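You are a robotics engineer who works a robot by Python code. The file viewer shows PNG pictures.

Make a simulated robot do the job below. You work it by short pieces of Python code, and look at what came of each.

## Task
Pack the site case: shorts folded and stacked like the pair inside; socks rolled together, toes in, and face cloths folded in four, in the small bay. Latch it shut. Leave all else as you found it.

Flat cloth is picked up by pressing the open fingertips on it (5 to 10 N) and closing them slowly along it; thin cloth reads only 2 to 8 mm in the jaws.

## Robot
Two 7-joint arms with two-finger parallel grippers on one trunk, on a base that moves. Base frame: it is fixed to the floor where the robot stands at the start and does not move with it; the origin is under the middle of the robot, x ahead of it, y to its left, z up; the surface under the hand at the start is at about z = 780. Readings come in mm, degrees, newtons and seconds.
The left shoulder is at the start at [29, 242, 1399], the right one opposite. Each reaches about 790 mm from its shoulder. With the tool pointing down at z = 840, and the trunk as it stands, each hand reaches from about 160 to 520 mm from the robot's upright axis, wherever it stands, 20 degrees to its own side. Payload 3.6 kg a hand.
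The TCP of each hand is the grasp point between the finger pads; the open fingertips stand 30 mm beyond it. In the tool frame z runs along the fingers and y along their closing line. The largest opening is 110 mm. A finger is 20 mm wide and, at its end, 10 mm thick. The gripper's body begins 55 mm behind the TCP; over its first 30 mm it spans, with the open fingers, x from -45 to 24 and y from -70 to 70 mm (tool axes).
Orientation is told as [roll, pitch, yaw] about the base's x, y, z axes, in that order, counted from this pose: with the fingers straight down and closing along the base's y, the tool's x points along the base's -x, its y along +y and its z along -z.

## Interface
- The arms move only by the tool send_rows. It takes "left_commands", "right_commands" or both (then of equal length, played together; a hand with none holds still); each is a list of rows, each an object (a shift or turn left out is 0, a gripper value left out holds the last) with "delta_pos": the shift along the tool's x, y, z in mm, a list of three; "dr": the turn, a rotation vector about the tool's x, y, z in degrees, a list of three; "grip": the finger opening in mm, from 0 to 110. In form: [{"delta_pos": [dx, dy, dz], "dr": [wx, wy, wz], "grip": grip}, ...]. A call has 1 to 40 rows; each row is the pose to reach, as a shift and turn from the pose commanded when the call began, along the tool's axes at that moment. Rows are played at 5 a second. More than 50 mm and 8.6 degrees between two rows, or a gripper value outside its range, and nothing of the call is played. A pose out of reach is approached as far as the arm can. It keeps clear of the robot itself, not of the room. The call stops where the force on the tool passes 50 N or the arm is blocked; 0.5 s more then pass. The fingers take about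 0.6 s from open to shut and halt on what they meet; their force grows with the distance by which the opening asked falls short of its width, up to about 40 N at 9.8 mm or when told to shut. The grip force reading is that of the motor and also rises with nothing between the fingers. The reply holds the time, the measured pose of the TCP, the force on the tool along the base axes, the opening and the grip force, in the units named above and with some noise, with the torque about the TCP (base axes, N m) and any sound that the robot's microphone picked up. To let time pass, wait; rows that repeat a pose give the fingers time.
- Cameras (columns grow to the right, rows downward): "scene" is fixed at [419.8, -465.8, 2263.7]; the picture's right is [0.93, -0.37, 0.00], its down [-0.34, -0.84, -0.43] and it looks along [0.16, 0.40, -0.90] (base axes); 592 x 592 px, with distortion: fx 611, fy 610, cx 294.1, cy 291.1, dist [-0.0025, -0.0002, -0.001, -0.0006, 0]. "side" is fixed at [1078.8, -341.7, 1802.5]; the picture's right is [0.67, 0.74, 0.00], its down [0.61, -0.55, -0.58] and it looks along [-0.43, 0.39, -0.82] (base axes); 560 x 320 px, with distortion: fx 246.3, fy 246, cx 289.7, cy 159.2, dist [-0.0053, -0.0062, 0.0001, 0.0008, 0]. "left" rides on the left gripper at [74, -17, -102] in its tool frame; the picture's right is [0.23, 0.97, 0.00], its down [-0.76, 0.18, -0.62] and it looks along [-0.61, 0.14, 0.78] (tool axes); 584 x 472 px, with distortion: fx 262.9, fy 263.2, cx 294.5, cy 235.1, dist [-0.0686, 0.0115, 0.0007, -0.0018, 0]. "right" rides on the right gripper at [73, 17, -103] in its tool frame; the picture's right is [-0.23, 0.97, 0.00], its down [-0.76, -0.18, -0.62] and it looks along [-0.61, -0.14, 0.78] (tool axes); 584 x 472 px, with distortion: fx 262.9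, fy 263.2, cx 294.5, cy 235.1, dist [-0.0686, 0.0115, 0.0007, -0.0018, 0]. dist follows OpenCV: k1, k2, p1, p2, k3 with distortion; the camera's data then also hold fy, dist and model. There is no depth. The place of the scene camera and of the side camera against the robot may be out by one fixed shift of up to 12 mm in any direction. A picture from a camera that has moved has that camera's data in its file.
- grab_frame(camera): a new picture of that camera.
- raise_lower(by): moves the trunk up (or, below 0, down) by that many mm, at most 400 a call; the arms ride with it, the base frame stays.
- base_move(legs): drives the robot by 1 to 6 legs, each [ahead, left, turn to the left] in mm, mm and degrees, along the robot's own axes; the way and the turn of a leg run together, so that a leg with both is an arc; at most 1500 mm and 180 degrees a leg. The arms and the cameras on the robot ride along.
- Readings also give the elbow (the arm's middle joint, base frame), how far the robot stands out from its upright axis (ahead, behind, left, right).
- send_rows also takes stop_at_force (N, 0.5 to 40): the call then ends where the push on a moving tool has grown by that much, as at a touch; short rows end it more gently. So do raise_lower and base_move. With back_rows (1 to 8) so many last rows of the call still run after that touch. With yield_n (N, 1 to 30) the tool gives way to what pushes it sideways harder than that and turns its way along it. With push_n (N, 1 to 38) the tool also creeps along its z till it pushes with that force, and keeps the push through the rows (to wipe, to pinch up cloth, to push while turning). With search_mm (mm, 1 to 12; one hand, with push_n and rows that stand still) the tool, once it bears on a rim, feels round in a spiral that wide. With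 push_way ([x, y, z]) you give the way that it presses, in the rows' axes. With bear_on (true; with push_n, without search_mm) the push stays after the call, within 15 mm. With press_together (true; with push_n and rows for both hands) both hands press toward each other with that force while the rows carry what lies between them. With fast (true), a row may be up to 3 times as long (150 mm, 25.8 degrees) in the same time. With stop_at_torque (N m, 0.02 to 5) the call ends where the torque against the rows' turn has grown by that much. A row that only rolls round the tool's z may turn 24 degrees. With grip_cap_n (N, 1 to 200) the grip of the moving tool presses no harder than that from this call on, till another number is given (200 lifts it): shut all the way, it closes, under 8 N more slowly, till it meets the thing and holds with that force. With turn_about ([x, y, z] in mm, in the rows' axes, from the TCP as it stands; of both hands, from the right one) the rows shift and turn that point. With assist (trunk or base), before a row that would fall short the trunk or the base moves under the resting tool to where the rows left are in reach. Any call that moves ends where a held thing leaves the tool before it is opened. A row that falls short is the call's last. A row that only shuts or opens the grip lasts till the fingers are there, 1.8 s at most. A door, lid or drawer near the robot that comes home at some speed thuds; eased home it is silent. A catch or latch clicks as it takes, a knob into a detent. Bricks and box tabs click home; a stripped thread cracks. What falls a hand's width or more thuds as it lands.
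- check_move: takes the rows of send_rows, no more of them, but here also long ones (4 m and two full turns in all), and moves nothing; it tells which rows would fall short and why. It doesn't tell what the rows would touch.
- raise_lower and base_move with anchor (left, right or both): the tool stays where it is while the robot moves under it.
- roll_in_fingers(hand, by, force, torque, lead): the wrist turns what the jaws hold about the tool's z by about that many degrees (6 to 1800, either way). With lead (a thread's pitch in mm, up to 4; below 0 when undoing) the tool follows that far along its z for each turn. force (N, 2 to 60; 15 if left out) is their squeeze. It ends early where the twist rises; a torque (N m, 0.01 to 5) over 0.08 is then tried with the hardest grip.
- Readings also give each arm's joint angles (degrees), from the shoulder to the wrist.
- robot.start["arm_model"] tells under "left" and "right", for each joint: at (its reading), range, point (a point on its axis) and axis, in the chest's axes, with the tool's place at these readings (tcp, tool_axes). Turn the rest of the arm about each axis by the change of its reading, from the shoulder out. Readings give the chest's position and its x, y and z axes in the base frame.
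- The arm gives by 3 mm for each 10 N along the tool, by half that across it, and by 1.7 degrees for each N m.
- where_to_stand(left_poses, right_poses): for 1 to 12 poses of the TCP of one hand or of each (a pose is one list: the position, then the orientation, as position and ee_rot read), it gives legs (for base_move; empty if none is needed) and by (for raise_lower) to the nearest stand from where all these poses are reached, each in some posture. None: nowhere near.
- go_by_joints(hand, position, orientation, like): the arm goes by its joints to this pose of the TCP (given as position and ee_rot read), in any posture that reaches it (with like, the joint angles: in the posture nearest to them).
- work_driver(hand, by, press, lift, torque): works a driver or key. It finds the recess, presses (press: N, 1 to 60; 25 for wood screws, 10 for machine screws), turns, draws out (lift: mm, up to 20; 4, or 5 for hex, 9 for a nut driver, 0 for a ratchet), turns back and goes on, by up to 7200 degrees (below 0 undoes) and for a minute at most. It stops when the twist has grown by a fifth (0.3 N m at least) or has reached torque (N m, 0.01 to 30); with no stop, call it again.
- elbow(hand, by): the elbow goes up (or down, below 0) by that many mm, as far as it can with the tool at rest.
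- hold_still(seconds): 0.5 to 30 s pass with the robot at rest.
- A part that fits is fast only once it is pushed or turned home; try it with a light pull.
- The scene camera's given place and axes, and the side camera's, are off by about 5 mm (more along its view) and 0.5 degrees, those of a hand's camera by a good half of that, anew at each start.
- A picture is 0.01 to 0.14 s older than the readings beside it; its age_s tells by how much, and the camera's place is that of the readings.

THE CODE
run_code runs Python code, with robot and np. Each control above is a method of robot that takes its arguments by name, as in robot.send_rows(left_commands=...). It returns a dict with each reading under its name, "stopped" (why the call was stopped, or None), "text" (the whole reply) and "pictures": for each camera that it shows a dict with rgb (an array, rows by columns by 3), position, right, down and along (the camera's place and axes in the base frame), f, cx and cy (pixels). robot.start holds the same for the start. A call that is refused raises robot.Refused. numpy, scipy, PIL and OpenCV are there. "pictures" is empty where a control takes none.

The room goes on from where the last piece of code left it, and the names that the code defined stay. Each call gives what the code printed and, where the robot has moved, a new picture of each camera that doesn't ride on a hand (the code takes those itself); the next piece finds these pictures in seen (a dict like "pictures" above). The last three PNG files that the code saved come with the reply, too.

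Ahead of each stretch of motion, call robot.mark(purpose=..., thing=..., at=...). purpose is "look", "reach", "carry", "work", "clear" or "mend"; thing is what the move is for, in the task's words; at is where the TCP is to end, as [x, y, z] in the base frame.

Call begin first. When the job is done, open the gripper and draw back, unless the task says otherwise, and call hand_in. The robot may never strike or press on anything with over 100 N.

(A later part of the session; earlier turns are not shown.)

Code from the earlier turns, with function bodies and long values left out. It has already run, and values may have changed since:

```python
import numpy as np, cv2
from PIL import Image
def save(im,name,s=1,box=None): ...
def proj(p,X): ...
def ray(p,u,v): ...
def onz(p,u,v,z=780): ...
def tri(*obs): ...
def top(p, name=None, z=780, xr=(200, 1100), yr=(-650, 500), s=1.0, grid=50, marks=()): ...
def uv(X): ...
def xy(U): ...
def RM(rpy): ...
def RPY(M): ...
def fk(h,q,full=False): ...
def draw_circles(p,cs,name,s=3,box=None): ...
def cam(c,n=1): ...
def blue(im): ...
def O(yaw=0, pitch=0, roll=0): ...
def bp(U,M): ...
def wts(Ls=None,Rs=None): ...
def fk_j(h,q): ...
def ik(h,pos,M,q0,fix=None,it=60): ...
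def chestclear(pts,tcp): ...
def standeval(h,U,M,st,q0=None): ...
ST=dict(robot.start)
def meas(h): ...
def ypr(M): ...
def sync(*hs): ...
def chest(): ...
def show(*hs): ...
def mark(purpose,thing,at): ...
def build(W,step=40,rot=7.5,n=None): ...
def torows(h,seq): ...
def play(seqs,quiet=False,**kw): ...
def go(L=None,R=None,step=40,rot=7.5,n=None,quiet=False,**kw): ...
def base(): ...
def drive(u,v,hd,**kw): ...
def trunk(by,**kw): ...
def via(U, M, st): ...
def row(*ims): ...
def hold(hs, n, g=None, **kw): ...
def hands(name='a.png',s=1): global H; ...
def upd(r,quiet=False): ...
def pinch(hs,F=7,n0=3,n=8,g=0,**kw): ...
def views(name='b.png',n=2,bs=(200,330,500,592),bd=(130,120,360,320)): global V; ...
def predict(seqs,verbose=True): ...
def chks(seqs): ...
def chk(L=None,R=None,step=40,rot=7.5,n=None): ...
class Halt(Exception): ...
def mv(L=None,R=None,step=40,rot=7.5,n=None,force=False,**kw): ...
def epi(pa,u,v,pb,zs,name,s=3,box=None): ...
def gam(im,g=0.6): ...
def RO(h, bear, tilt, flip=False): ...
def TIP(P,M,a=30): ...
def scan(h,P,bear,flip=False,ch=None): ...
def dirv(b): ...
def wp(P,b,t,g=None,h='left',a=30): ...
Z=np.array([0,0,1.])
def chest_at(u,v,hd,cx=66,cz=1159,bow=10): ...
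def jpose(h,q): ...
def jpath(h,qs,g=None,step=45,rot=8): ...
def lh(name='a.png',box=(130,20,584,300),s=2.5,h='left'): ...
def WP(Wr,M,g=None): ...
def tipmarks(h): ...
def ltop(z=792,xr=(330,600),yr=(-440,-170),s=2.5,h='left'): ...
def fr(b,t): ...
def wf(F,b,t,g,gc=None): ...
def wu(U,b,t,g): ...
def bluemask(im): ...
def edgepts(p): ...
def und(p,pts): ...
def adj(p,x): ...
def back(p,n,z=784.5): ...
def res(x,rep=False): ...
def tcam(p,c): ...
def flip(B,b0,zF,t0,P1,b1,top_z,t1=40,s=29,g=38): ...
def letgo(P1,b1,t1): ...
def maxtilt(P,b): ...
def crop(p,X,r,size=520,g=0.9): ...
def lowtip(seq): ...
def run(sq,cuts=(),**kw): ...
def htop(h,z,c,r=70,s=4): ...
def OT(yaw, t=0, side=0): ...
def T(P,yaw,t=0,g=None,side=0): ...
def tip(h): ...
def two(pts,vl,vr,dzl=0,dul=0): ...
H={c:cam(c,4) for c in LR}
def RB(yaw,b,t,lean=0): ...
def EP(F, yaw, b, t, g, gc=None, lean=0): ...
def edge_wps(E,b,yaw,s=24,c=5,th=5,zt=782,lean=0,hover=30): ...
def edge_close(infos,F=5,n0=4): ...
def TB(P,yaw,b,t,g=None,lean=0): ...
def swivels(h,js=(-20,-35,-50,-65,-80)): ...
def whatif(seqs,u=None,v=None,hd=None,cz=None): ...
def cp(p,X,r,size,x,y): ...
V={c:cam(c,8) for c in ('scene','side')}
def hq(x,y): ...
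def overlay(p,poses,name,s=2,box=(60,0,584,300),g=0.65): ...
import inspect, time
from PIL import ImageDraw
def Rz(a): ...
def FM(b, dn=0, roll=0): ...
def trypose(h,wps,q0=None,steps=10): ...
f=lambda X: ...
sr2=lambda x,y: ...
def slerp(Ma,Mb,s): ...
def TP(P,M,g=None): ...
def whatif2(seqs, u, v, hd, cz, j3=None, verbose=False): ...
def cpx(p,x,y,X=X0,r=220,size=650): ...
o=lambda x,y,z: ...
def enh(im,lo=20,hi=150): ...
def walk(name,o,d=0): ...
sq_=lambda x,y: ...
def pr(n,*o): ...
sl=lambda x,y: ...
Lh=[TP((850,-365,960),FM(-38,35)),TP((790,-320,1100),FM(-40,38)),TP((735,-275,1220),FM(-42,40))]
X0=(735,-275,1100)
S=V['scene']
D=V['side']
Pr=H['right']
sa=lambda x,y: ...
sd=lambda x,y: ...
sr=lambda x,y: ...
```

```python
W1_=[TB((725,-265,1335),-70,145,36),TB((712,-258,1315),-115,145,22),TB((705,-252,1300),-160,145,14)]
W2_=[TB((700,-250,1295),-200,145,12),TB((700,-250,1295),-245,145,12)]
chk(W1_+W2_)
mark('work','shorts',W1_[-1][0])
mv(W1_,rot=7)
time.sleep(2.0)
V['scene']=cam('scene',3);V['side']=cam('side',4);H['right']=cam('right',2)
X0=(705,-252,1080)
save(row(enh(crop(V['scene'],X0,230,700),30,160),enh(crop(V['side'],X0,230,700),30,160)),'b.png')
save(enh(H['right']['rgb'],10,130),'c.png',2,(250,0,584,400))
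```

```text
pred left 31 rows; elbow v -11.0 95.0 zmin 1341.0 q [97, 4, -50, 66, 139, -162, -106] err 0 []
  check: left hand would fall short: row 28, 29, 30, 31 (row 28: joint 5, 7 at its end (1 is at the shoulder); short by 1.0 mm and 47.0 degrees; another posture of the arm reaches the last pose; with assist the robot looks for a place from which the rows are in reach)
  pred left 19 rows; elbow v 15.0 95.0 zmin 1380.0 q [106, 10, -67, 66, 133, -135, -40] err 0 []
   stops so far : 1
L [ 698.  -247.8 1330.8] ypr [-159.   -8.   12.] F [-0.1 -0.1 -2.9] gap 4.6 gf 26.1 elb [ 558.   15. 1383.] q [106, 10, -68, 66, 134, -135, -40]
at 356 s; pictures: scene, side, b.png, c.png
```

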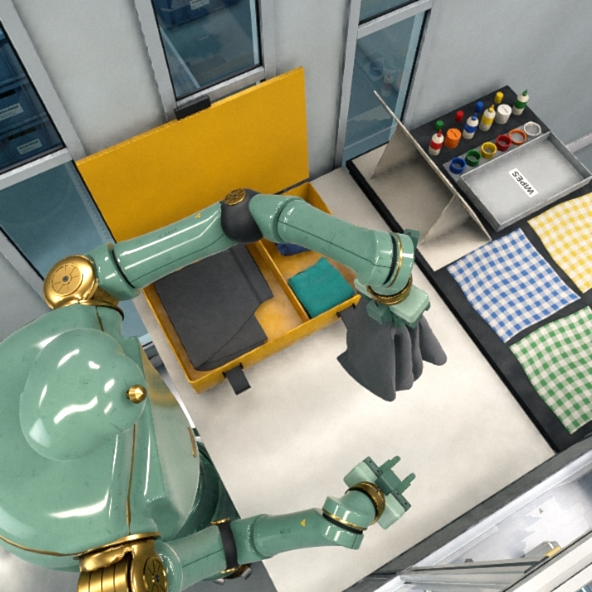

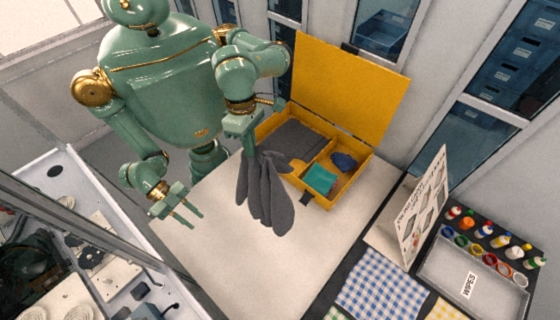

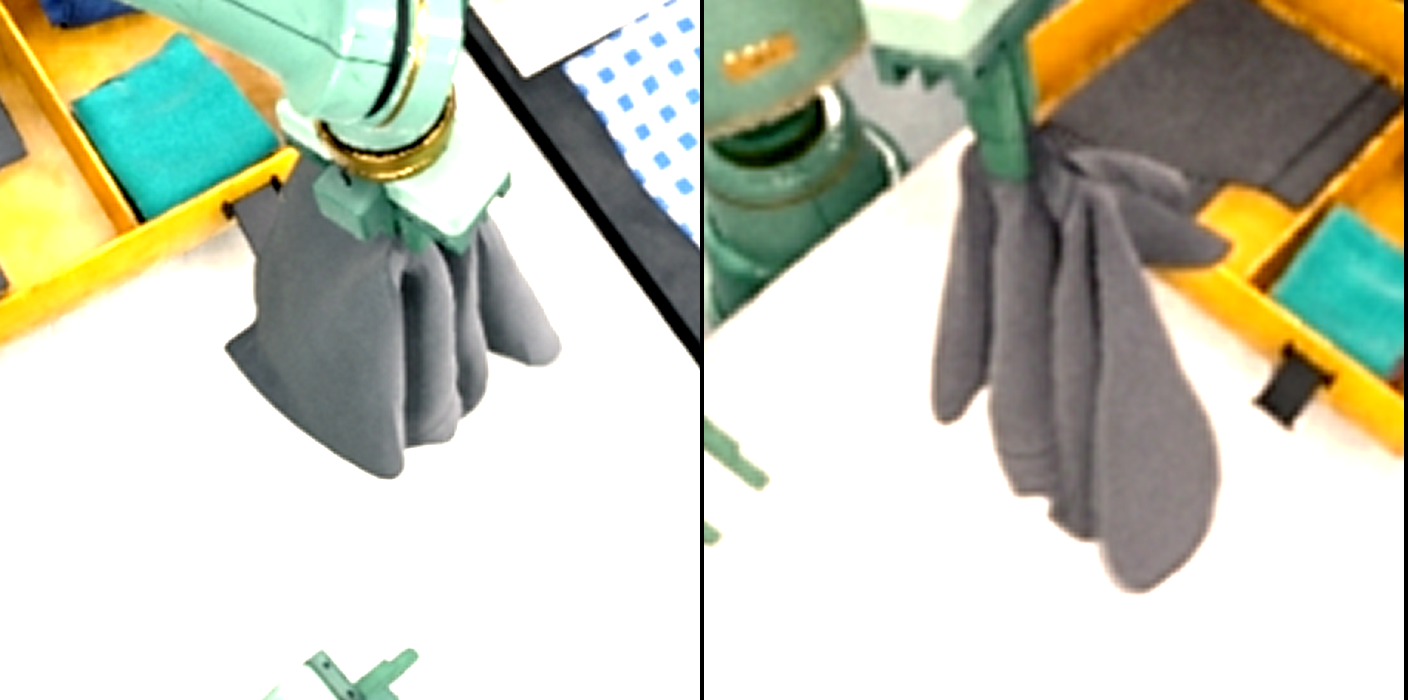

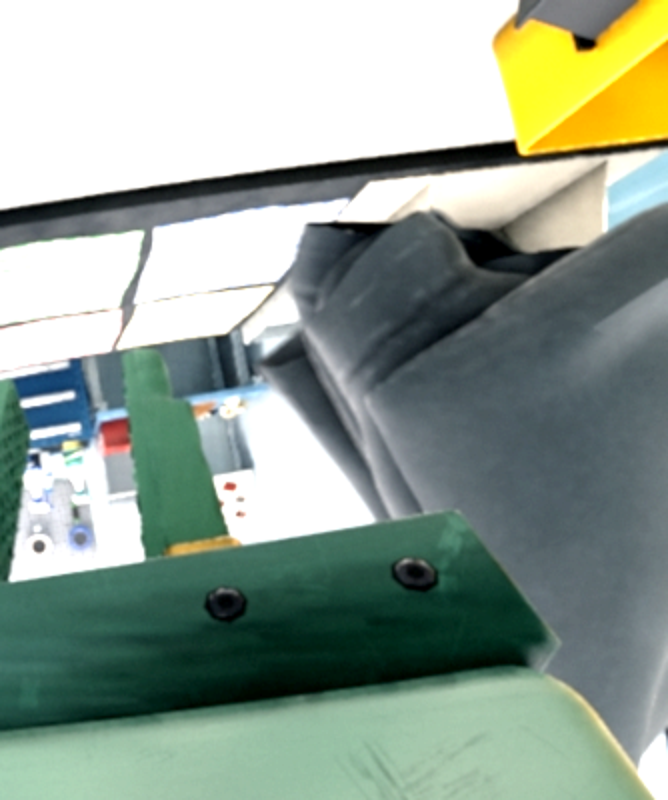

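```python
V['scene']=cam('scene',6);V['side']=cam('side',8);H['right']=cam('right',5)
save(enh(V['scene']['rgb'],35,150),'a.png',9,(330,310,455,410))
save(enh(V['side']['rgb'],40,130),'b.png',14,(228,170,305,245))
save(enh(H['right']['rgb'],10,120),'c.png',5,(365,80,584,270))
show()
```

```text
L [ 698.  -247.8 1330.8] ypr [-159.   -8.   12.] F [-0.1 -0.1 -2.9] gap 4.6 gf 26.1 elb [ 558.   15. 1383.] q [106, 10, -68, 66, 134, -135, -40]
R [ 612.5 -453.6 1094.6] ypr [10. 50.  0.] F [-1.  -2.  -0.3] gap 29.6 gf 0.0 elb [ 273. -401. 1019.] q [22, -7, 3, 121, 155, 115, 121]
at 356 s; pictures: a.png, b.png, c.png
```

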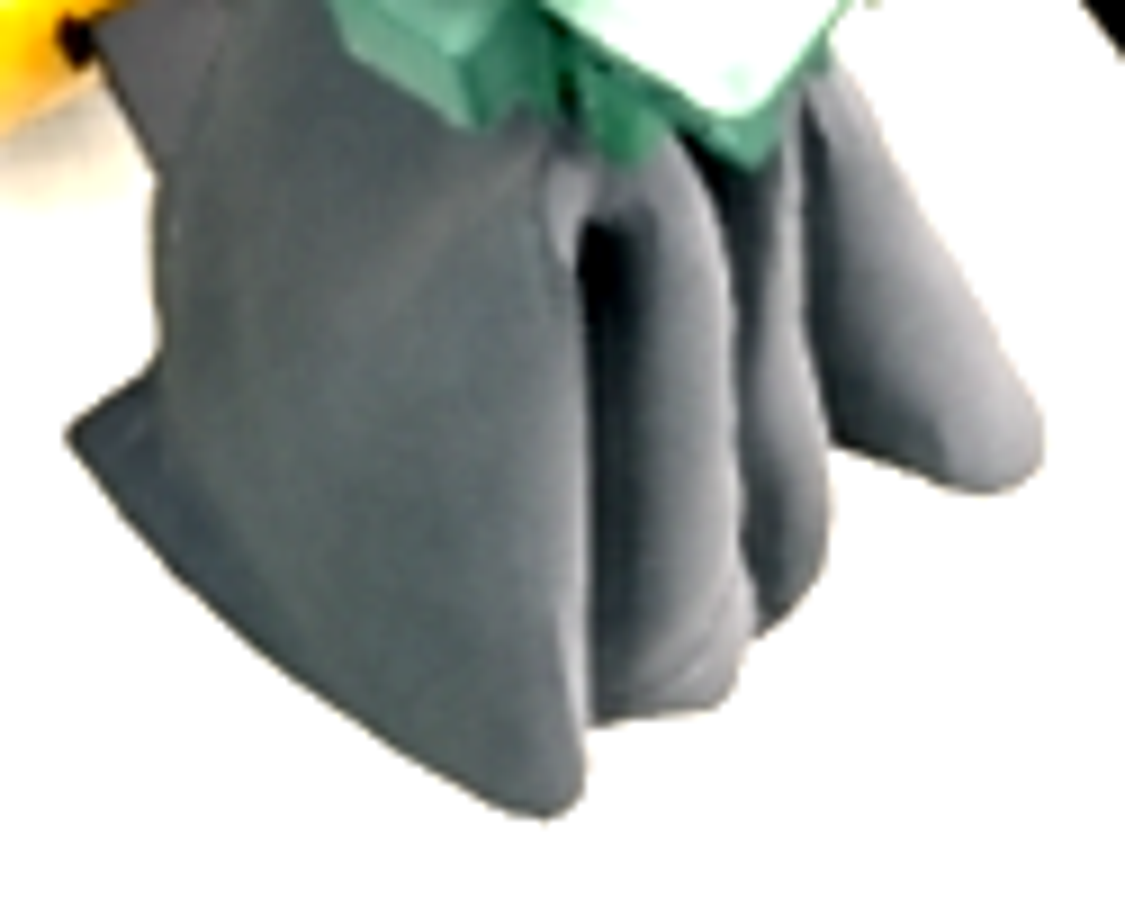

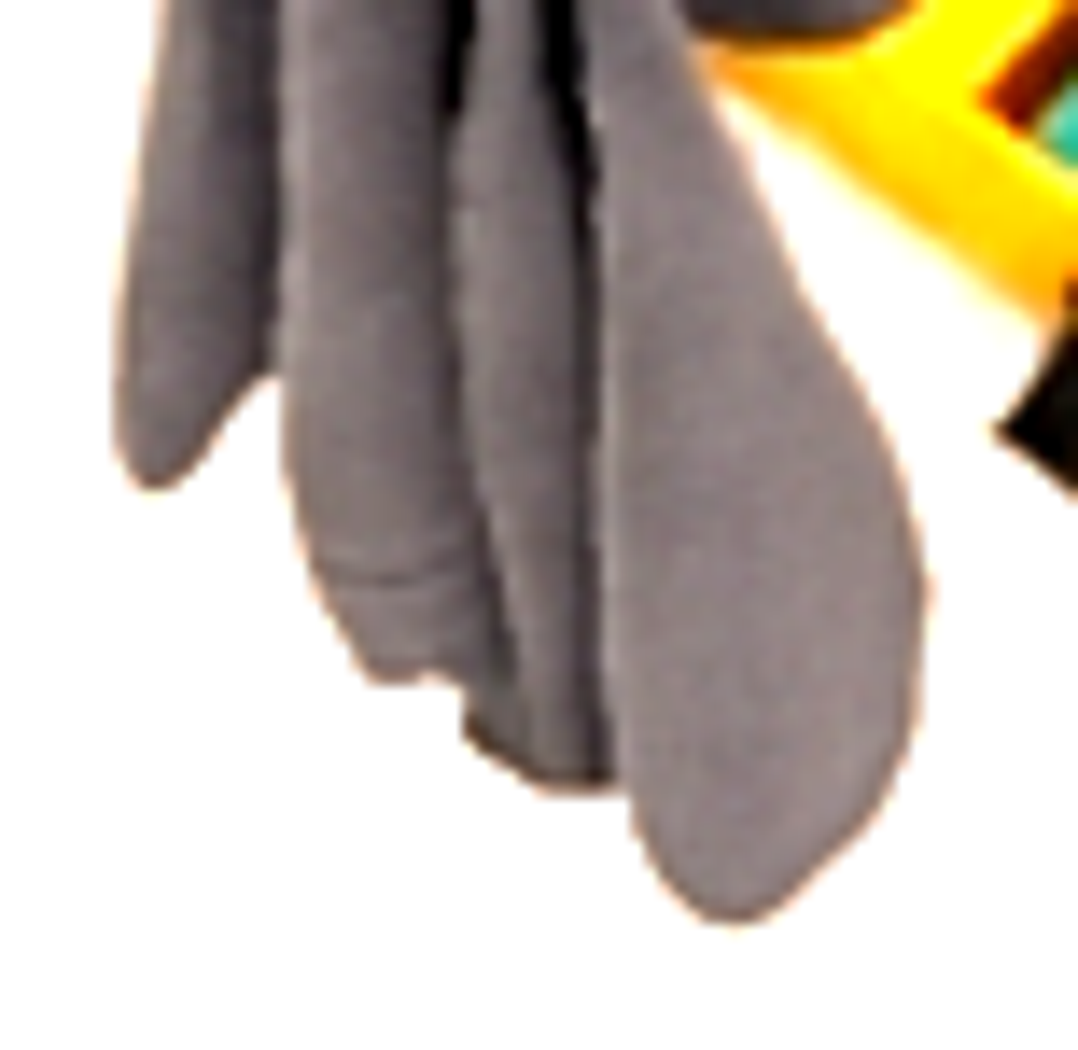

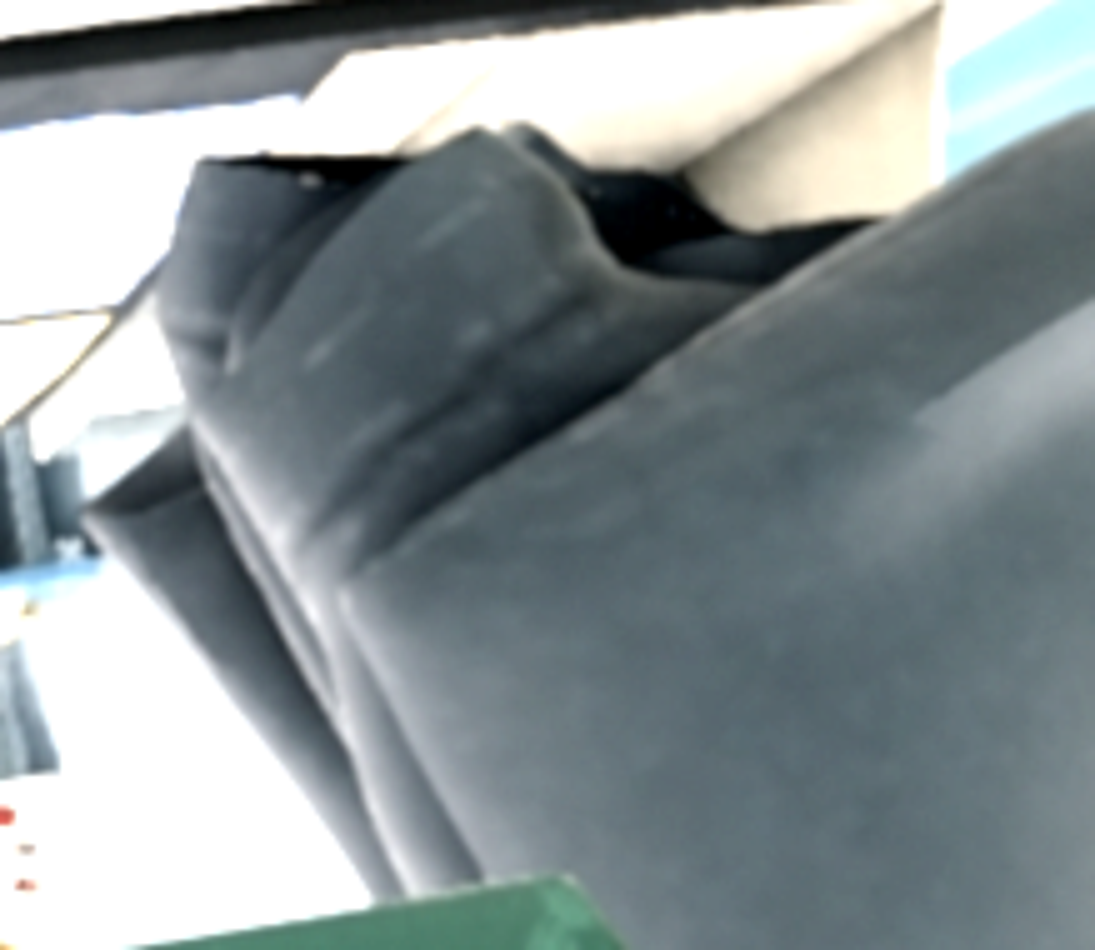

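```python
S=V['scene'];D=V['side'];Pr=H['right']
sa=lambda x,y:(S,330+x/9-0.5,310+y/9-0.5)
sd=lambda x,y:(D,228+x/14-0.5,170+y/14-0.5)
sr=lambda x,y:(Pr,365+x/5-0.5,80+y/5-0.5)
def epis(src,pts,dst,box,s,name,lo=35,hi=150,rng=range(150,520,10),axis=0,lab=2):
    im=Image.fromarray(enh(dst['rgb'],lo,hi)).crop(box); im=im.resize((im.width*s,im.height*s),Image.BICUBIC); dr=ImageDraw.Draw(im)
    for (x,y),c in pts:
        p,a,b=src(x,y); d=np.array(ray(p,a,b)); d=d/np.linalg.norm(d)
        for k,t in enumerate(rng):
            X=p['position']+d*t; q=proj(dst,X); px=(q[0]+0.5-box[0])*s; py=(q[1]+0.5-box[1])*s
            dr.ellipse((px-2,py-2,px+2,py+2),fill=c)
            if k%lab==0: dr.text((px+4,py),str(t),fill=c)
    im.save(name)
pts_=[((480,128),'red'),((235,345),'yellow'),((600,252),'cyan'),((205,158),'magenta'),((345,590),'lime'),((525,125),'orange')]
epis(sr,pts_,S,(330,310,455,410),9,'a.png'); epis(sr,pts_,D,(228,170,305,245),14,'b.png',40,130)
```

```text
at 356 s; pictures: a.png, b.png
```

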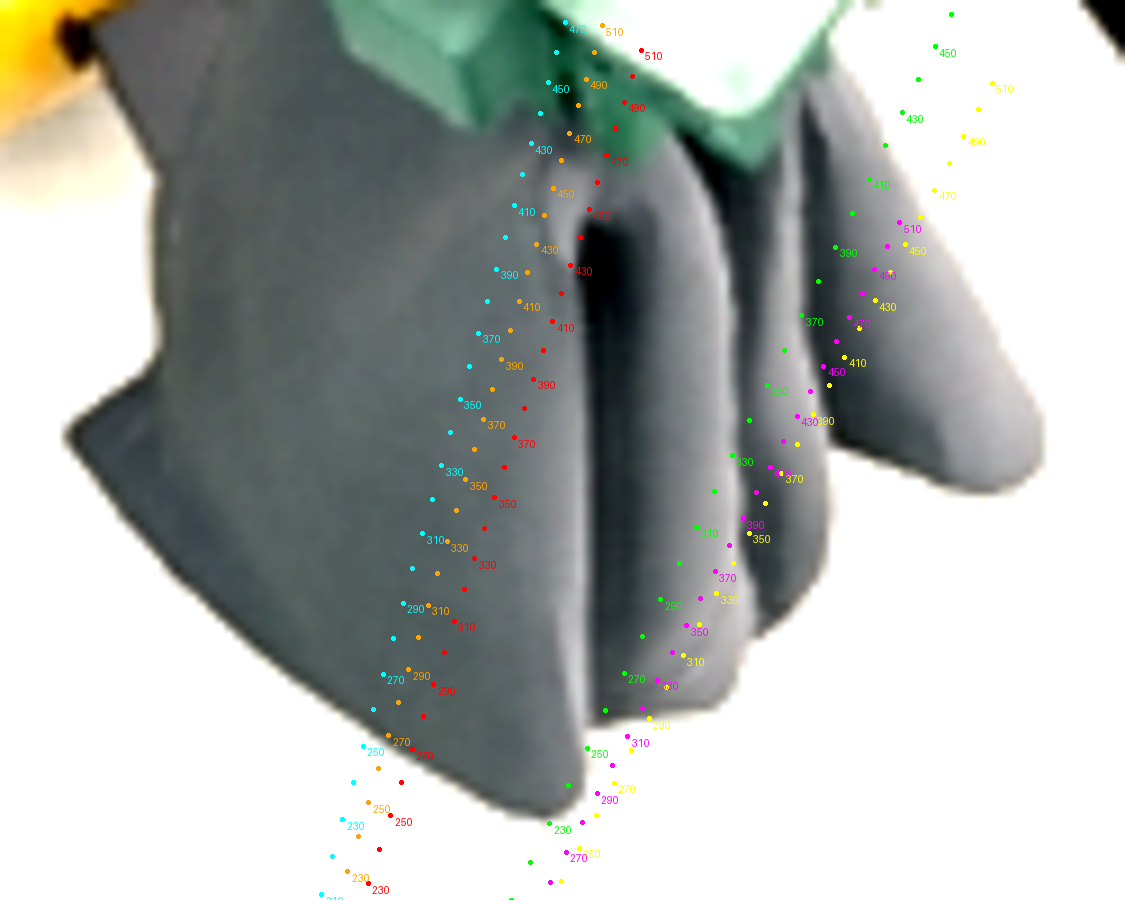

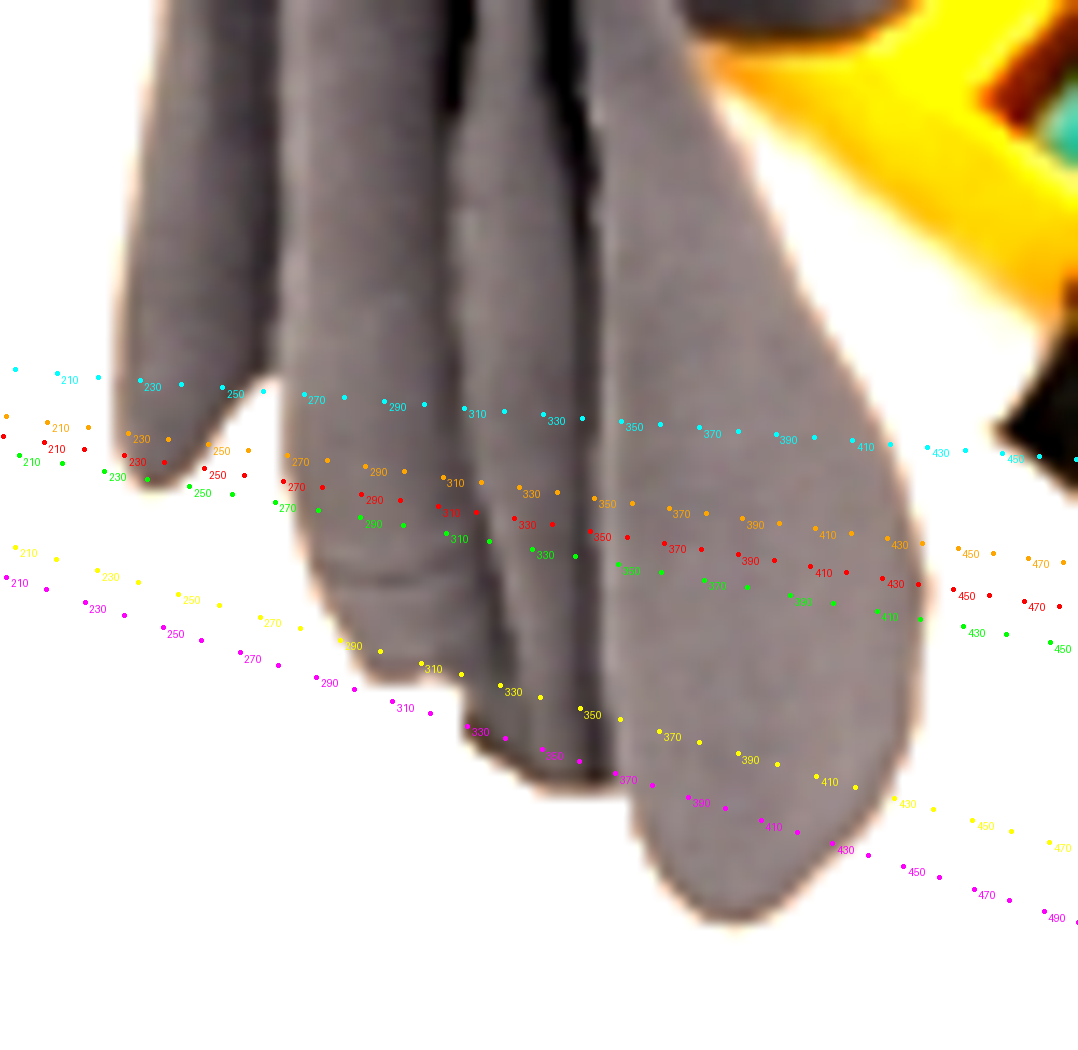

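```python
def atd(src,x,y,t):
    p,a,b=src(x,y); d=np.array(ray(p,a,b)); return p['position']+d/np.linalg.norm(d)*t
for nm,(x,y),ts in [('corner',(480,128),(280,300,320)),('ridge edge',(235,345),(305,)),('kink',(600,252),(280,300,320)),('far flute',(205,158),(335,360)),('leg flute',(345,590),(238,))]:
    print(nm,[atd(sr,x,y,t).round().tolist() for t in ts])
pr('hem corner',sa(66,435),(Pr,583,103))
pr('far leg',sa(990,490),sd(735,922),sr(85,512))
print(Pr['position'].round(),tip('right').round())
```

```text
corner [[688.0, -290.0, 1010.0], [702.0, -278.0, 1003.0], [717.0, -266.0, 997.0]]
ridge edge [[740.0, -312.0, 1025.0]]
kink [[685.0, -275.0, 1035.0], [700.0, -262.0, 1030.0], [714.0, -249.0, 1026.0]]
far flute [[753.0, -302.0, 979.0], [773.0, -290.0, 970.0]]
leg flute [[686.0, -333.0, 1084.0]]
hem corner [ 654. -200. 1032.] [[4.4, 0.3], [16.4, -6.5]]
far leg [ 837. -310. 1031.] [[3.2, -3.2], [-2.2, -1.3], [-0.5, -3.7]]
[ 484. -457. 1103.] [ 635. -449. 1075.]
at 356 s; pictures: none, as the robot has not moved
```

```python
for Ft in [np.array([715,-290,1012.]),np.array([715,-340,1060.])]:
  for dn in (5,15,25):
    for b in (0,15,30):
      for roll in (0,-35):
        MR=FM(b,dn,roll); r_=trypose('right',[TP(Ft-90*MR[:,2],MR),TP(Ft,MR)])
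        print(Ft,dn,b,roll,r_[:3])
```

```text
[ 715. -290. 1012.] 5 0 0 (array([  5, -23, -13,  91, 164,  15, 167]), 12, -369)
[ 715. -290. 1012.] 5 0 -35 (array([  5, -23, -13,  91, 164,  15, 132]), 1, -375)
[ 715. -290. 1012.] 5 15 0 (array([ 15,   2, -30,  93, 164,  20, 172]), 112, -489)
[ 715. -290. 1012.] 5 15 -35 (array([ 19,   8, -37,  93, 160,  20, 170]), 71, -519)
[ 715. -290. 1012.] 5 30 0 (array([ 17, -23,  27, 105, 164,  87,  74]), 333, -382)
[ 715. -290. 1012.] 5 30 -35 (array([ 17, -23,  27, 105, 164,  87,  39]), 333, -383)
[ 715. -290. 1012.] 15 0 0 (array([  7, -23, -16,  96, 153,  35, 168]), 0, -374)
[ 715. -290. 1012.] 15 0 -35 (array([  7, -23, -16,  96, 153,  35, 133]), 0, -380)
[ 715. -290. 1012.] 15 15 0 (array([ 18,   2, -31,  98, 164,  39, 172]), 78, -470)
[ 715. -290. 1012.] 15 15 -35 (array([ 25,  12, -43,  97, 164,  39, 165]), 61, -503)
[ 715. -290. 1012.] 15 30 0 (array([ 17, -23,  17, 101, 164,  82,  87]), 239, -386)
[ 715. -290. 1012.] 15 30 -35 (array([ 17, -23,  17, 101, 164,  82,  52]), 239, -389)
[ 715. -290. 1012.] 25 0 0 (array([ 11, -23, -17,  98, 146,  54, 165]), 0, -380)
[ 715. -290. 1012.] 25 0 -35 (array([ 12, -21, -19,  98, 145,  55, 133]), 0, -386)
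[ 715. -290. 1012.] 25 15 0 (array([ 13, -23,  -8,  99, 164,  61, 133]), 36, -385)
[ 715. -290. 1012.] 25 15 -35 (array([ 13, -22,  -9,  99, 164,  61,  99]), 36, -390)
[ 715. -290. 1012.] 25 30 0 (array([ 19, -23,   9,  98, 164,  82,  99]), 141, -391)
[ 715. -290. 1012.] 25 30 -35 (array([ 19, -23,   9,  98, 164,  82,  64]), 141, -394)
[ 715. -340. 1060.] 5 0 0 (array([  9, -15, -15, 102, 164,  29, 168]), 23, -375)
[ 715. -340. 1060.] 5 0 -35 (array([  9, -15, -15, 102, 164,  29, 133]), 3, -381)
[ 715. -340. 1060.] 5 15 0 (array([ 19,  11, -30, 102, 164,  30, 172]), 146, -514)
[ 715. -340. 1060.] 5 15 -35 (array([ 25,  20, -40, 101, 164,  28, 172]), 113, -568)
[ 715. -340. 1060.] 5 30 0 (array([ 28, -23,  37, 108, 164, 100,  70]), 288, -387)
[ 715. -340. 1060.] 5 30 -35 (array([ 28, -23,  37, 108, 164, 100,  35]), 288, -389)
[ 715. -340. 1060.] 15 0 0 (array([ 10, -23, -10, 105, 161,  47, 152]), 0, -380)
[ 715. -340. 1060.] 15 0 -35 (array([ 11, -19, -13, 105, 159,  48, 123]), 0, -386)
[ 715. -340. 1060.] 15 15 0 (array([ 23,  12, -30, 106, 164,  49, 172]), 112, -506)
[ 715. -340. 1060.] 15 15 -35 (array([ 36,  26, -50, 105, 164,  44, 172]), 112, -590)
[ 715. -340. 1060.] 15 30 0 (array([ 26, -23,  25, 105, 164,  95,  83]), 198, -392)
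[ 715. -340. 1060.] 15 30 -35 (array([ 26, -23,  25, 105, 164,  95,  48]), 198, -395)
[ 715. -340. 1060.] 25 0 0 (array([ 15, -23, -11, 106, 150,  66, 151]), 0, -386)
[ 715. -340. 1060.] 25 0 -35 (array([ 17, -16, -16, 106, 150,  68, 125]), 0, -392)
[ 715. -340. 1060.] 25 15 0 (array([ 19, -23,   0, 106, 164,  76, 124]), 35, -391)
[ 715. -340. 1060.] 25 15 -35 (array([ 19, -23,   0, 106, 164,  76,  89]), 35, -396)
[ 715. -340. 1060.] 25 30 0 (array([ 27, -23,  16, 102, 164,  96,  94]), 99, -397)
[ 715. -340. 1060.] 25 30 -35 (array([ 27, -23,  16, 102, 164,  96,  59]), 99, -400)
at 356 s; pictures: none, as the robot has not moved
```

```python
MR=FM(0,17); Fh=np.array([610,-330,1075.])
L=[TB((706,-275,1318),-151,145,16),TB((706,-298,1335),-142,145,18)]
R=[TP((615,-400,1075),FM(5,28),40),TP(Fh,MR,50)]
chk(L+[L[-1]],R+[TP(Fh+125*MR[:,2],MR,50)])
mark('reach','shorts',TIP(Fh,MR))
mv(L,R,step=25)
time.sleep(2.5)
V['scene']=cam('scene',3);V['side']=cam('side',4);H['right']=cam('right',3)
X0=(705,-298,1100)
save(row(enh(crop(V['scene'],X0,230,700),30,160),enh(crop(V['side'],X0,230,700),30,160)),'b.png')
save(enh(H['right']['rgb'],10,130),'c.png',3,(120,0,520,300))
```

```text
pred left 9 rows; elbow v -28.0 5.0 zmin 1388.0 q [112, 1, -69, 54, 128, -129, -29] err 0 []
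  pred right 9 rows; elbow v -353.0 -273.0 zmin 1011.0 q [12, -23, -10, 99, 159, 45, 156] err 0 []
  check: right hand would fall short: row 2, 4, 5, 6, 7, 8, 9 (row 2: the arm would meet the robot's body; short by 9.0 mm and 2.0 degrees; another posture of the arm reaches the last pose; with assist the robot looks for a place from which the rows are in reach)
  pred left 6 rows; elbow v -28.0 8.0 zmin 1386.0 q [112, 1, -69, 54, 128, -129, -29] err 0 []
  pred right 6 rows; elbow v -370.0 -273.0 zmin 1011.0 q [-8, -23, -18, 128, 155, 57, 147] err 0 []
  check: right hand would fall short: row 6 (row 6: the arm would meet the robot's body; short by 8.0 mm and 1.0 degrees; another posture of the arm reaches the last pose; with assist the robot looks for a place from which the rows are in reach)
Traceback (most recent call last):
  File "code164", line 6, in <module>
    mv(L,R,step=25)
    ~~^^^^^^^^^^^^^
  File "code19", line 37, in mv
    if not chks(seqs) and not force: raise Halt('not moved')
                                     ^^^^^^^^^^^^^^^^^^^^^^^
Halt: not moved
at 356 s; pictures: scene, side
```

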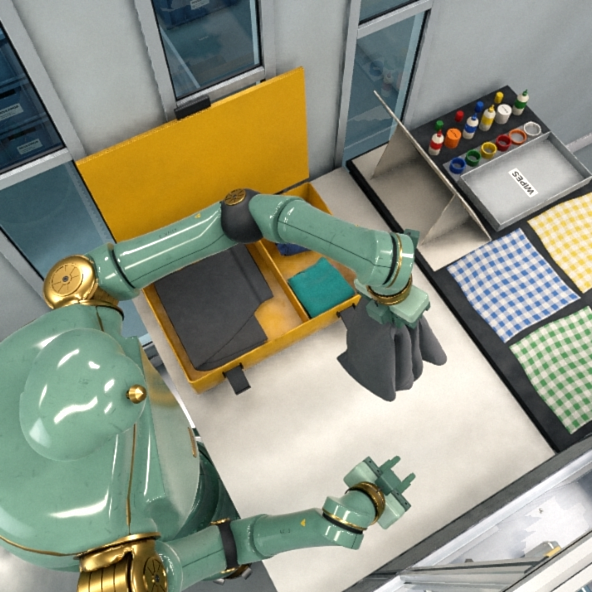

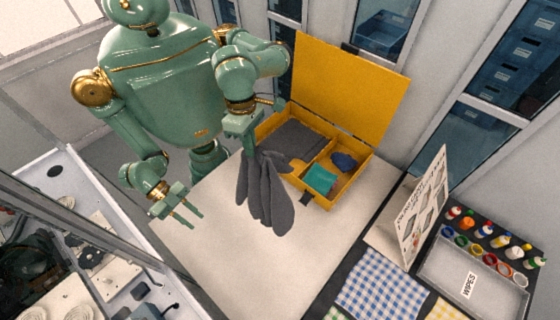

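```python
def solve(h,P,M,q0,fix=2,ch=None):
    c,Rc=ch or chest(); q,e,pts=ik(h,Rc.T@(P-c),Rc.T@M,np.array(q0,float),fix=fix,it=200)
    return q,e,np.array([c+Rc@x for x in pts]),pts
def jpath(h,q1,n=12,ch=None):
    c,Rc=ch or chest(); q0=np.array(ST[h+'_joint angles'],float)
    for s in np.linspace(0,1,n+1):
        q=q0+(q1-q0)*s; p,R_,pts,J=fk_j(h,q); P=c+Rc@p; M=Rc@R_
        camp=P+M@np.array([73,17,-103])
        print(round(s,2),'tip',(P+30*M[:,2]).round(),'cam',camp.round(),'elb',(c+Rc@pts[3]).round(),'wr',(c+Rc@pts[5]).round())
for b,dn,Fh in [(0,17,(610,-330,1075)),(-10,12,(610,-290,1040)),(0,10,(600,-300,1030))]:
    MR=FM(b,dn)
    for j3 in (-20,-35):
        q,e,W,pts=solve('right',TIP(np.array(Fh,float),MR),MR,[15,0,j3,120,-10,-50,-40]); print(b,dn,j3,q.round(),round(e,1),'elb',W[3].round(),'chest',round(chestclear(pts,None)))
MR=FM(0,12); Fh=np.array([600,-305,1040.])
qn,e,W,pts=solve('right',TIP(Fh,MR),MR,[15,0,-35,120,-10,-50,-40]); print(qn.round(),e)
jpath('right',qn)
```

```text
0 17 -20 [ -7. -18. -20. 128.   4. -58.   5.] 0.0 elb [ 143. -299. 1009.] chest -58
0 17 -35 [  6.   7. -35. 128.  -2. -69.  44.] 0.4 elb [ 174. -436.  993.] chest 42
-10 12 -20 [-21. -23. -20. 116. -21. -24.  -7.] 86.0 elb [  85. -258. 1033.] chest -97
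-10 12 -35 [ -7. -11. -35. 116. -40. -48.  46.] 0.0 elb [ 131. -324. 1001.] chest -56
0 10 -20 [-16. -20. -20. 119.  -1. -30. -10.] 0.1 elb [  99. -275. 1022.] chest -81
0 10 -35 [ -5.   2. -35. 119. -26. -43.  43.] 0.1 elb [ 121. -395.  991.] chest 0
[ -3.   2. -35. 122. -20. -49.  40.] 0.06840137050631488
0.0 tip [ 635. -450. 1076.] cam [ 485. -459. 1105.] elb [ 273. -401. 1019.] wr [ 469. -479. 1217.]
0.08 tip [ 637. -518. 1076.] cam [ 487. -499. 1099.] elb [ 262. -401. 1014.] wr [ 468. -465. 1207.]
0.17 tip [ 626. -572. 1104.] cam [ 479. -533. 1116.] elb [ 251. -401. 1009.] wr [ 467. -451. 1196.]
0.25 tip [ 610. -598. 1152.] cam [ 466. -547. 1153.] elb [ 240. -401. 1005.] wr [ 464. -437. 1185.]
0.33 tip [ 596. -592. 1208.] cam [ 455. -534. 1199.] elb [ 228. -401. 1002.] wr [ 460. -423. 1173.]
0.42 tip [ 589. -554. 1258.] cam [ 450. -493. 1238.] elb [ 216. -401.  999.] wr [ 455. -408. 1162.]
0.5 tip [ 590. -492. 1287.] cam [ 453. -431. 1258.] elb [ 204. -401.  996.] wr [ 449. -393. 1150.]
0.58 tip [ 597. -419. 1288.] cam [ 462. -361. 1250.] elb [ 192. -400.  994.] wr [ 442. -378. 1138.]
0.67 tip [ 607. -351. 1260.] cam [ 472. -299. 1213.] elb [ 179. -400.  992.] wr [ 433. -363. 1127.]
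0.75 tip [ 616. -300. 1209.] cam [ 479. -257. 1156.] elb [ 167. -400.  991.] wr [ 423. -349. 1116.]
0.83 tip [ 619. -275. 1146.] cam [ 480. -243. 1091.] elb [ 154. -400.  990.] wr [ 411. -334. 1105.]
0.92 tip [ 615. -278. 1085.] cam [ 473. -256. 1034.] elb [ 141. -400.  990.] wr [ 399. -319. 1095.]
1.0 tip [ 600. -305. 1040.] cam [ 455. -288.  996.] elb [ 128. -400.  990.] wr [ 385. -305. 1086.]
at 356 s; pictures: none, as the robot has not moved
```

```python
for G,t,b,dn in [((800,-300,1430),45,0,18),((790,-320,1430),45,3,20),((780,-310,1460),48,3,18)]:
    G=np.array(G,float); Wc=G+np.array([8,-25,-297.]); MR=FM(b,dn); Ft=Wc+np.array([22,0,12.]); Fh=Ft-120*MR[:,2]
    L=[TB((np.array([705,-252,1300])+G)/2,-151,145,(14+t)/2),TB(G,-142,145,t)]
    R=[TP((np.array([635,-450,1075])+Fh)/2+np.array([0,-15,0]),FM(5,30),40),TP(Fh,MR,50)]
    print(G,b,dn); chk(L+[L[-1]],R+[TP(Ft,MR,50)])
```

```text
[ 800. -300. 1430.] 0 18
  pred left 10 rows; elbow v -24.0 10.0 zmin 1385.0 q [111, 2, -55, 49, 94, -105, -53] err 0 []
  pred right 10 rows; elbow v -383.0 -313.0 zmin 1023.0 q [40, -23, -9, 81, 151, 57, 164] err 0 []
[ 790. -320. 1430.] 3 20
  pred left 10 rows; elbow v -37.0 7.0 zmin 1385.0 q [112, 0, -56, 47, 93, -104, -51] err 0 []
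  pred right 10 rows; elbow v -386.0 -317.0 zmin 1023.0 q [39, -23, -4, 85, 156, 63, 152] err 0 []
[ 780. -310. 1460.] 3 18
  pred left 10 rows; elbow v -25.0 10.0 zmin 1388.0 q [114, 2, -55, 52, 94, -105, -49] err 0 []
  pred right 10 rows; elbow v -388.0 -317.0 zmin 1024.0 q [39, -23, -7, 90, 154, 66, 154] err 0 []
at 356 s; pictures: scene, side
```

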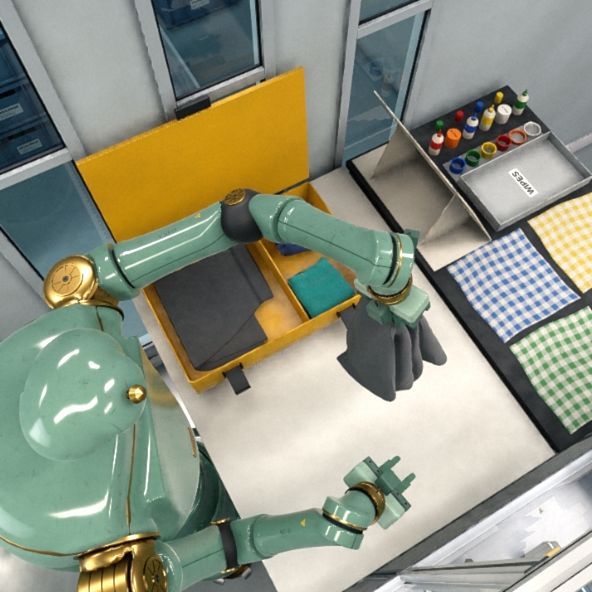

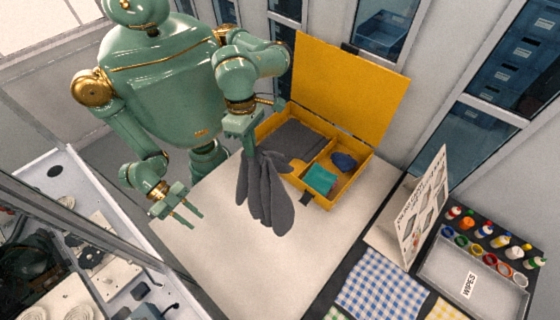

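```python
G=np.array([790,-320,1430.]); t=43; Wc=G+np.array([8,-25,-297.]); MR=FM(3,19); Ft=Wc+np.array([22,0,12.]); Fh=Ft-135*MR[:,2]
L=[TB((np.array([705,-252,1300])+G)/2,-151,145,(14+t)/2),TB(G,-142,145,t)]
R=[TP((np.array([635,-450,1075])+Fh)/2+np.array([-15,-20,0]),FM(5,30),40),TP(Fh,MR,50)]
mark('reach','shorts',TIP(Fh,MR))
mv(L,R,step=20)
time.sleep(2.5)
V['scene']=cam('scene',3);V['side']=cam('side',4);H['right']=cam('right',3)
X0=G-Z*200
save(row(enh(crop(V['scene'],X0,230,700),30,160),enh(crop(V['side'],X0,230,700),30,160)),'b.png')
save(enh(H['right']['rgb'],10,130),'c.png',3,(120,0,520,300))
```

```text
pred left 9 rows; elbow v -42.0 7.0 zmin 1386.0 q [114, -2, -57, 42, 96, -104, -53] err 0 []
  pred right 9 rows; elbow v -392.0 -314.0 zmin 1020.0 q [24, -23, -11, 121, 146, 88, 141] err 0 []
   stops so far : 1
L [ 772.8 -308.4 1452.8] ypr [-138.  -11.   41.] F [-0.9  0.4 -3.1] gap 4.6 gf 25.3 elb [ 526.  -41. 1428.] q [114, -2, -58, 42, 97, -104, -54]
R [ 664.1 -352.1 1199.7] ypr [ 3. 71. -0.] F [-1.7 -2.3 -0.3] gap 49.8 gf 0.0 elb [ 303. -379. 1036.] q [28, -10, -19, 121, 149, 90, 154]
at 363 s; pictures: scene, side, b.png, c.png
```

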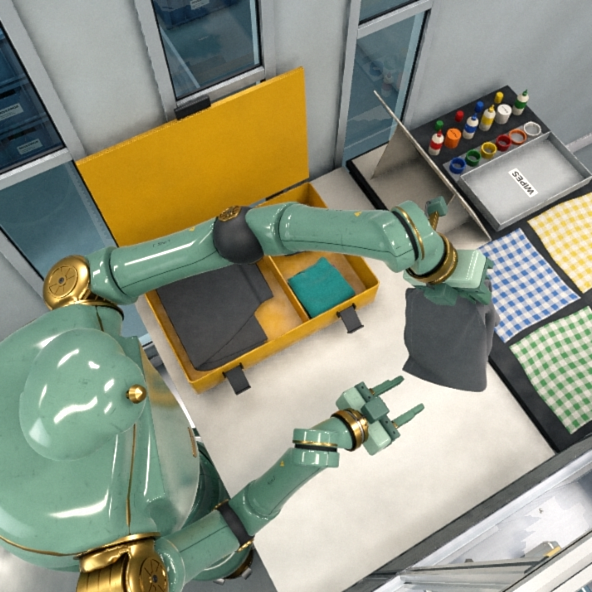

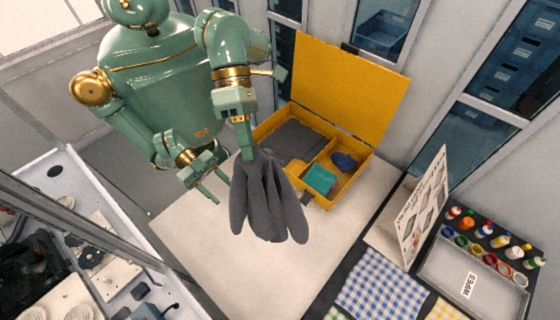

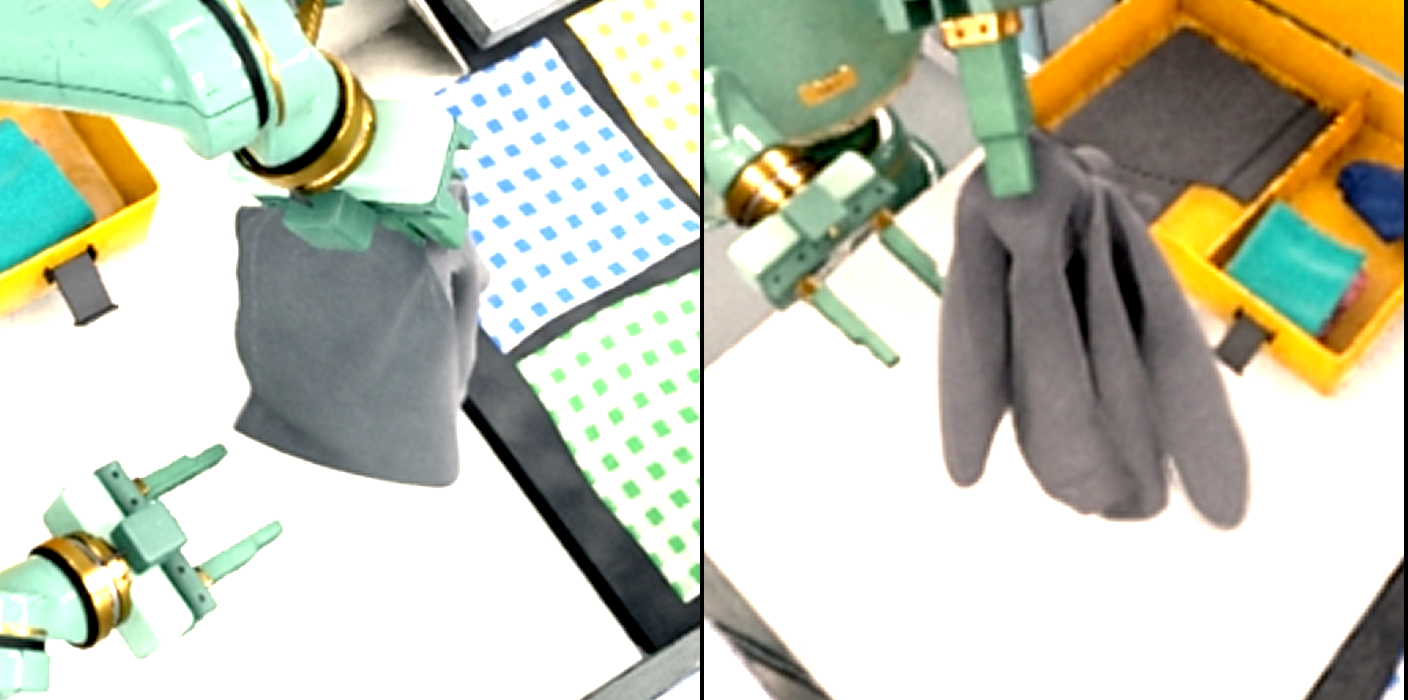

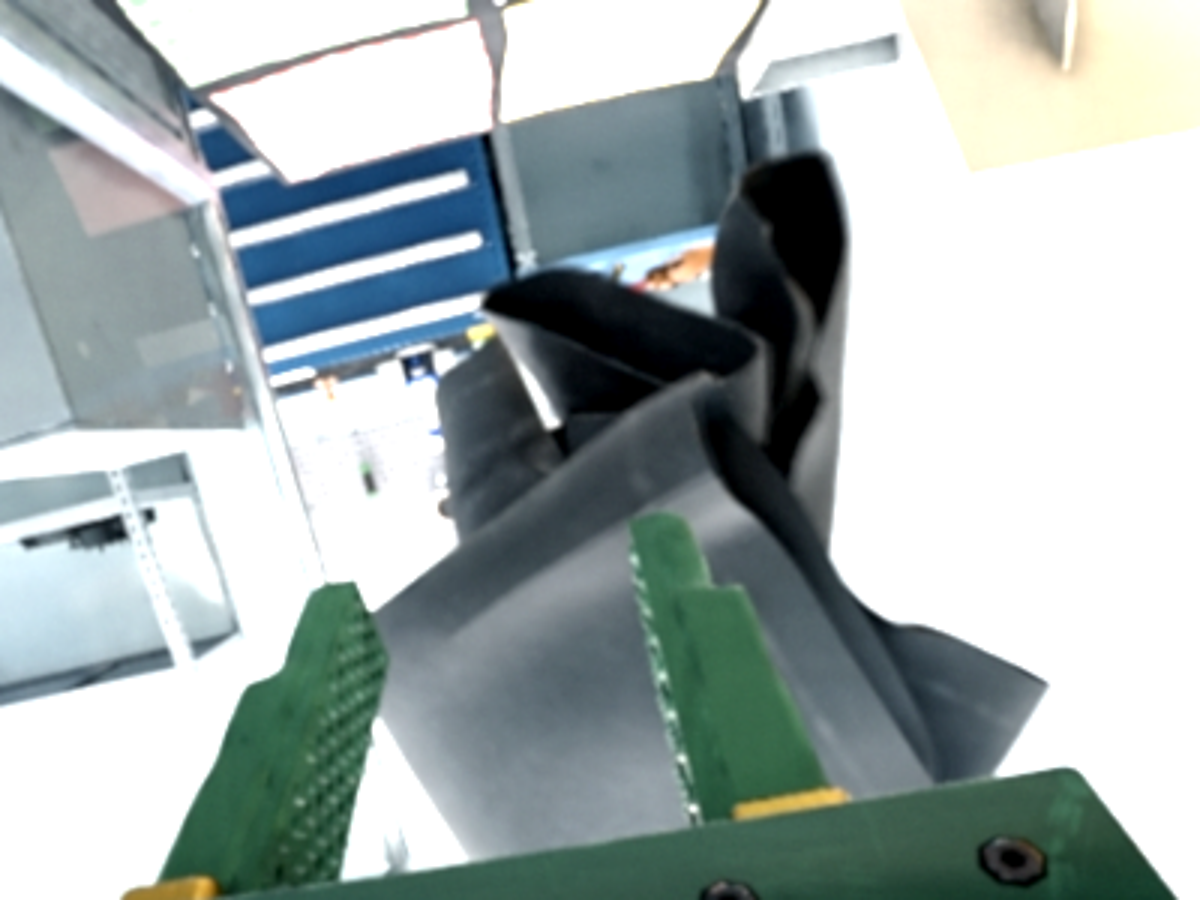

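```python
H['right']=cam('right',10);V['side']=cam('side',8);V['scene']=cam('scene',4)
def enh2(im,lo=0,hi=100,g=0.65):
    a=np.asarray(im).astype(float); return (np.clip((a-lo)/(hi-lo),0,1)**g*255).astype(np.uint8)
save(enh2(H['right']['rgb'],0,110),'c.png',6,(240,35,430,225))
save(enh(V['side']['rgb'],40,130),'b.png',12,(222,160,312,250))
```

```text
at 364 s; pictures: c.png, b.png
```

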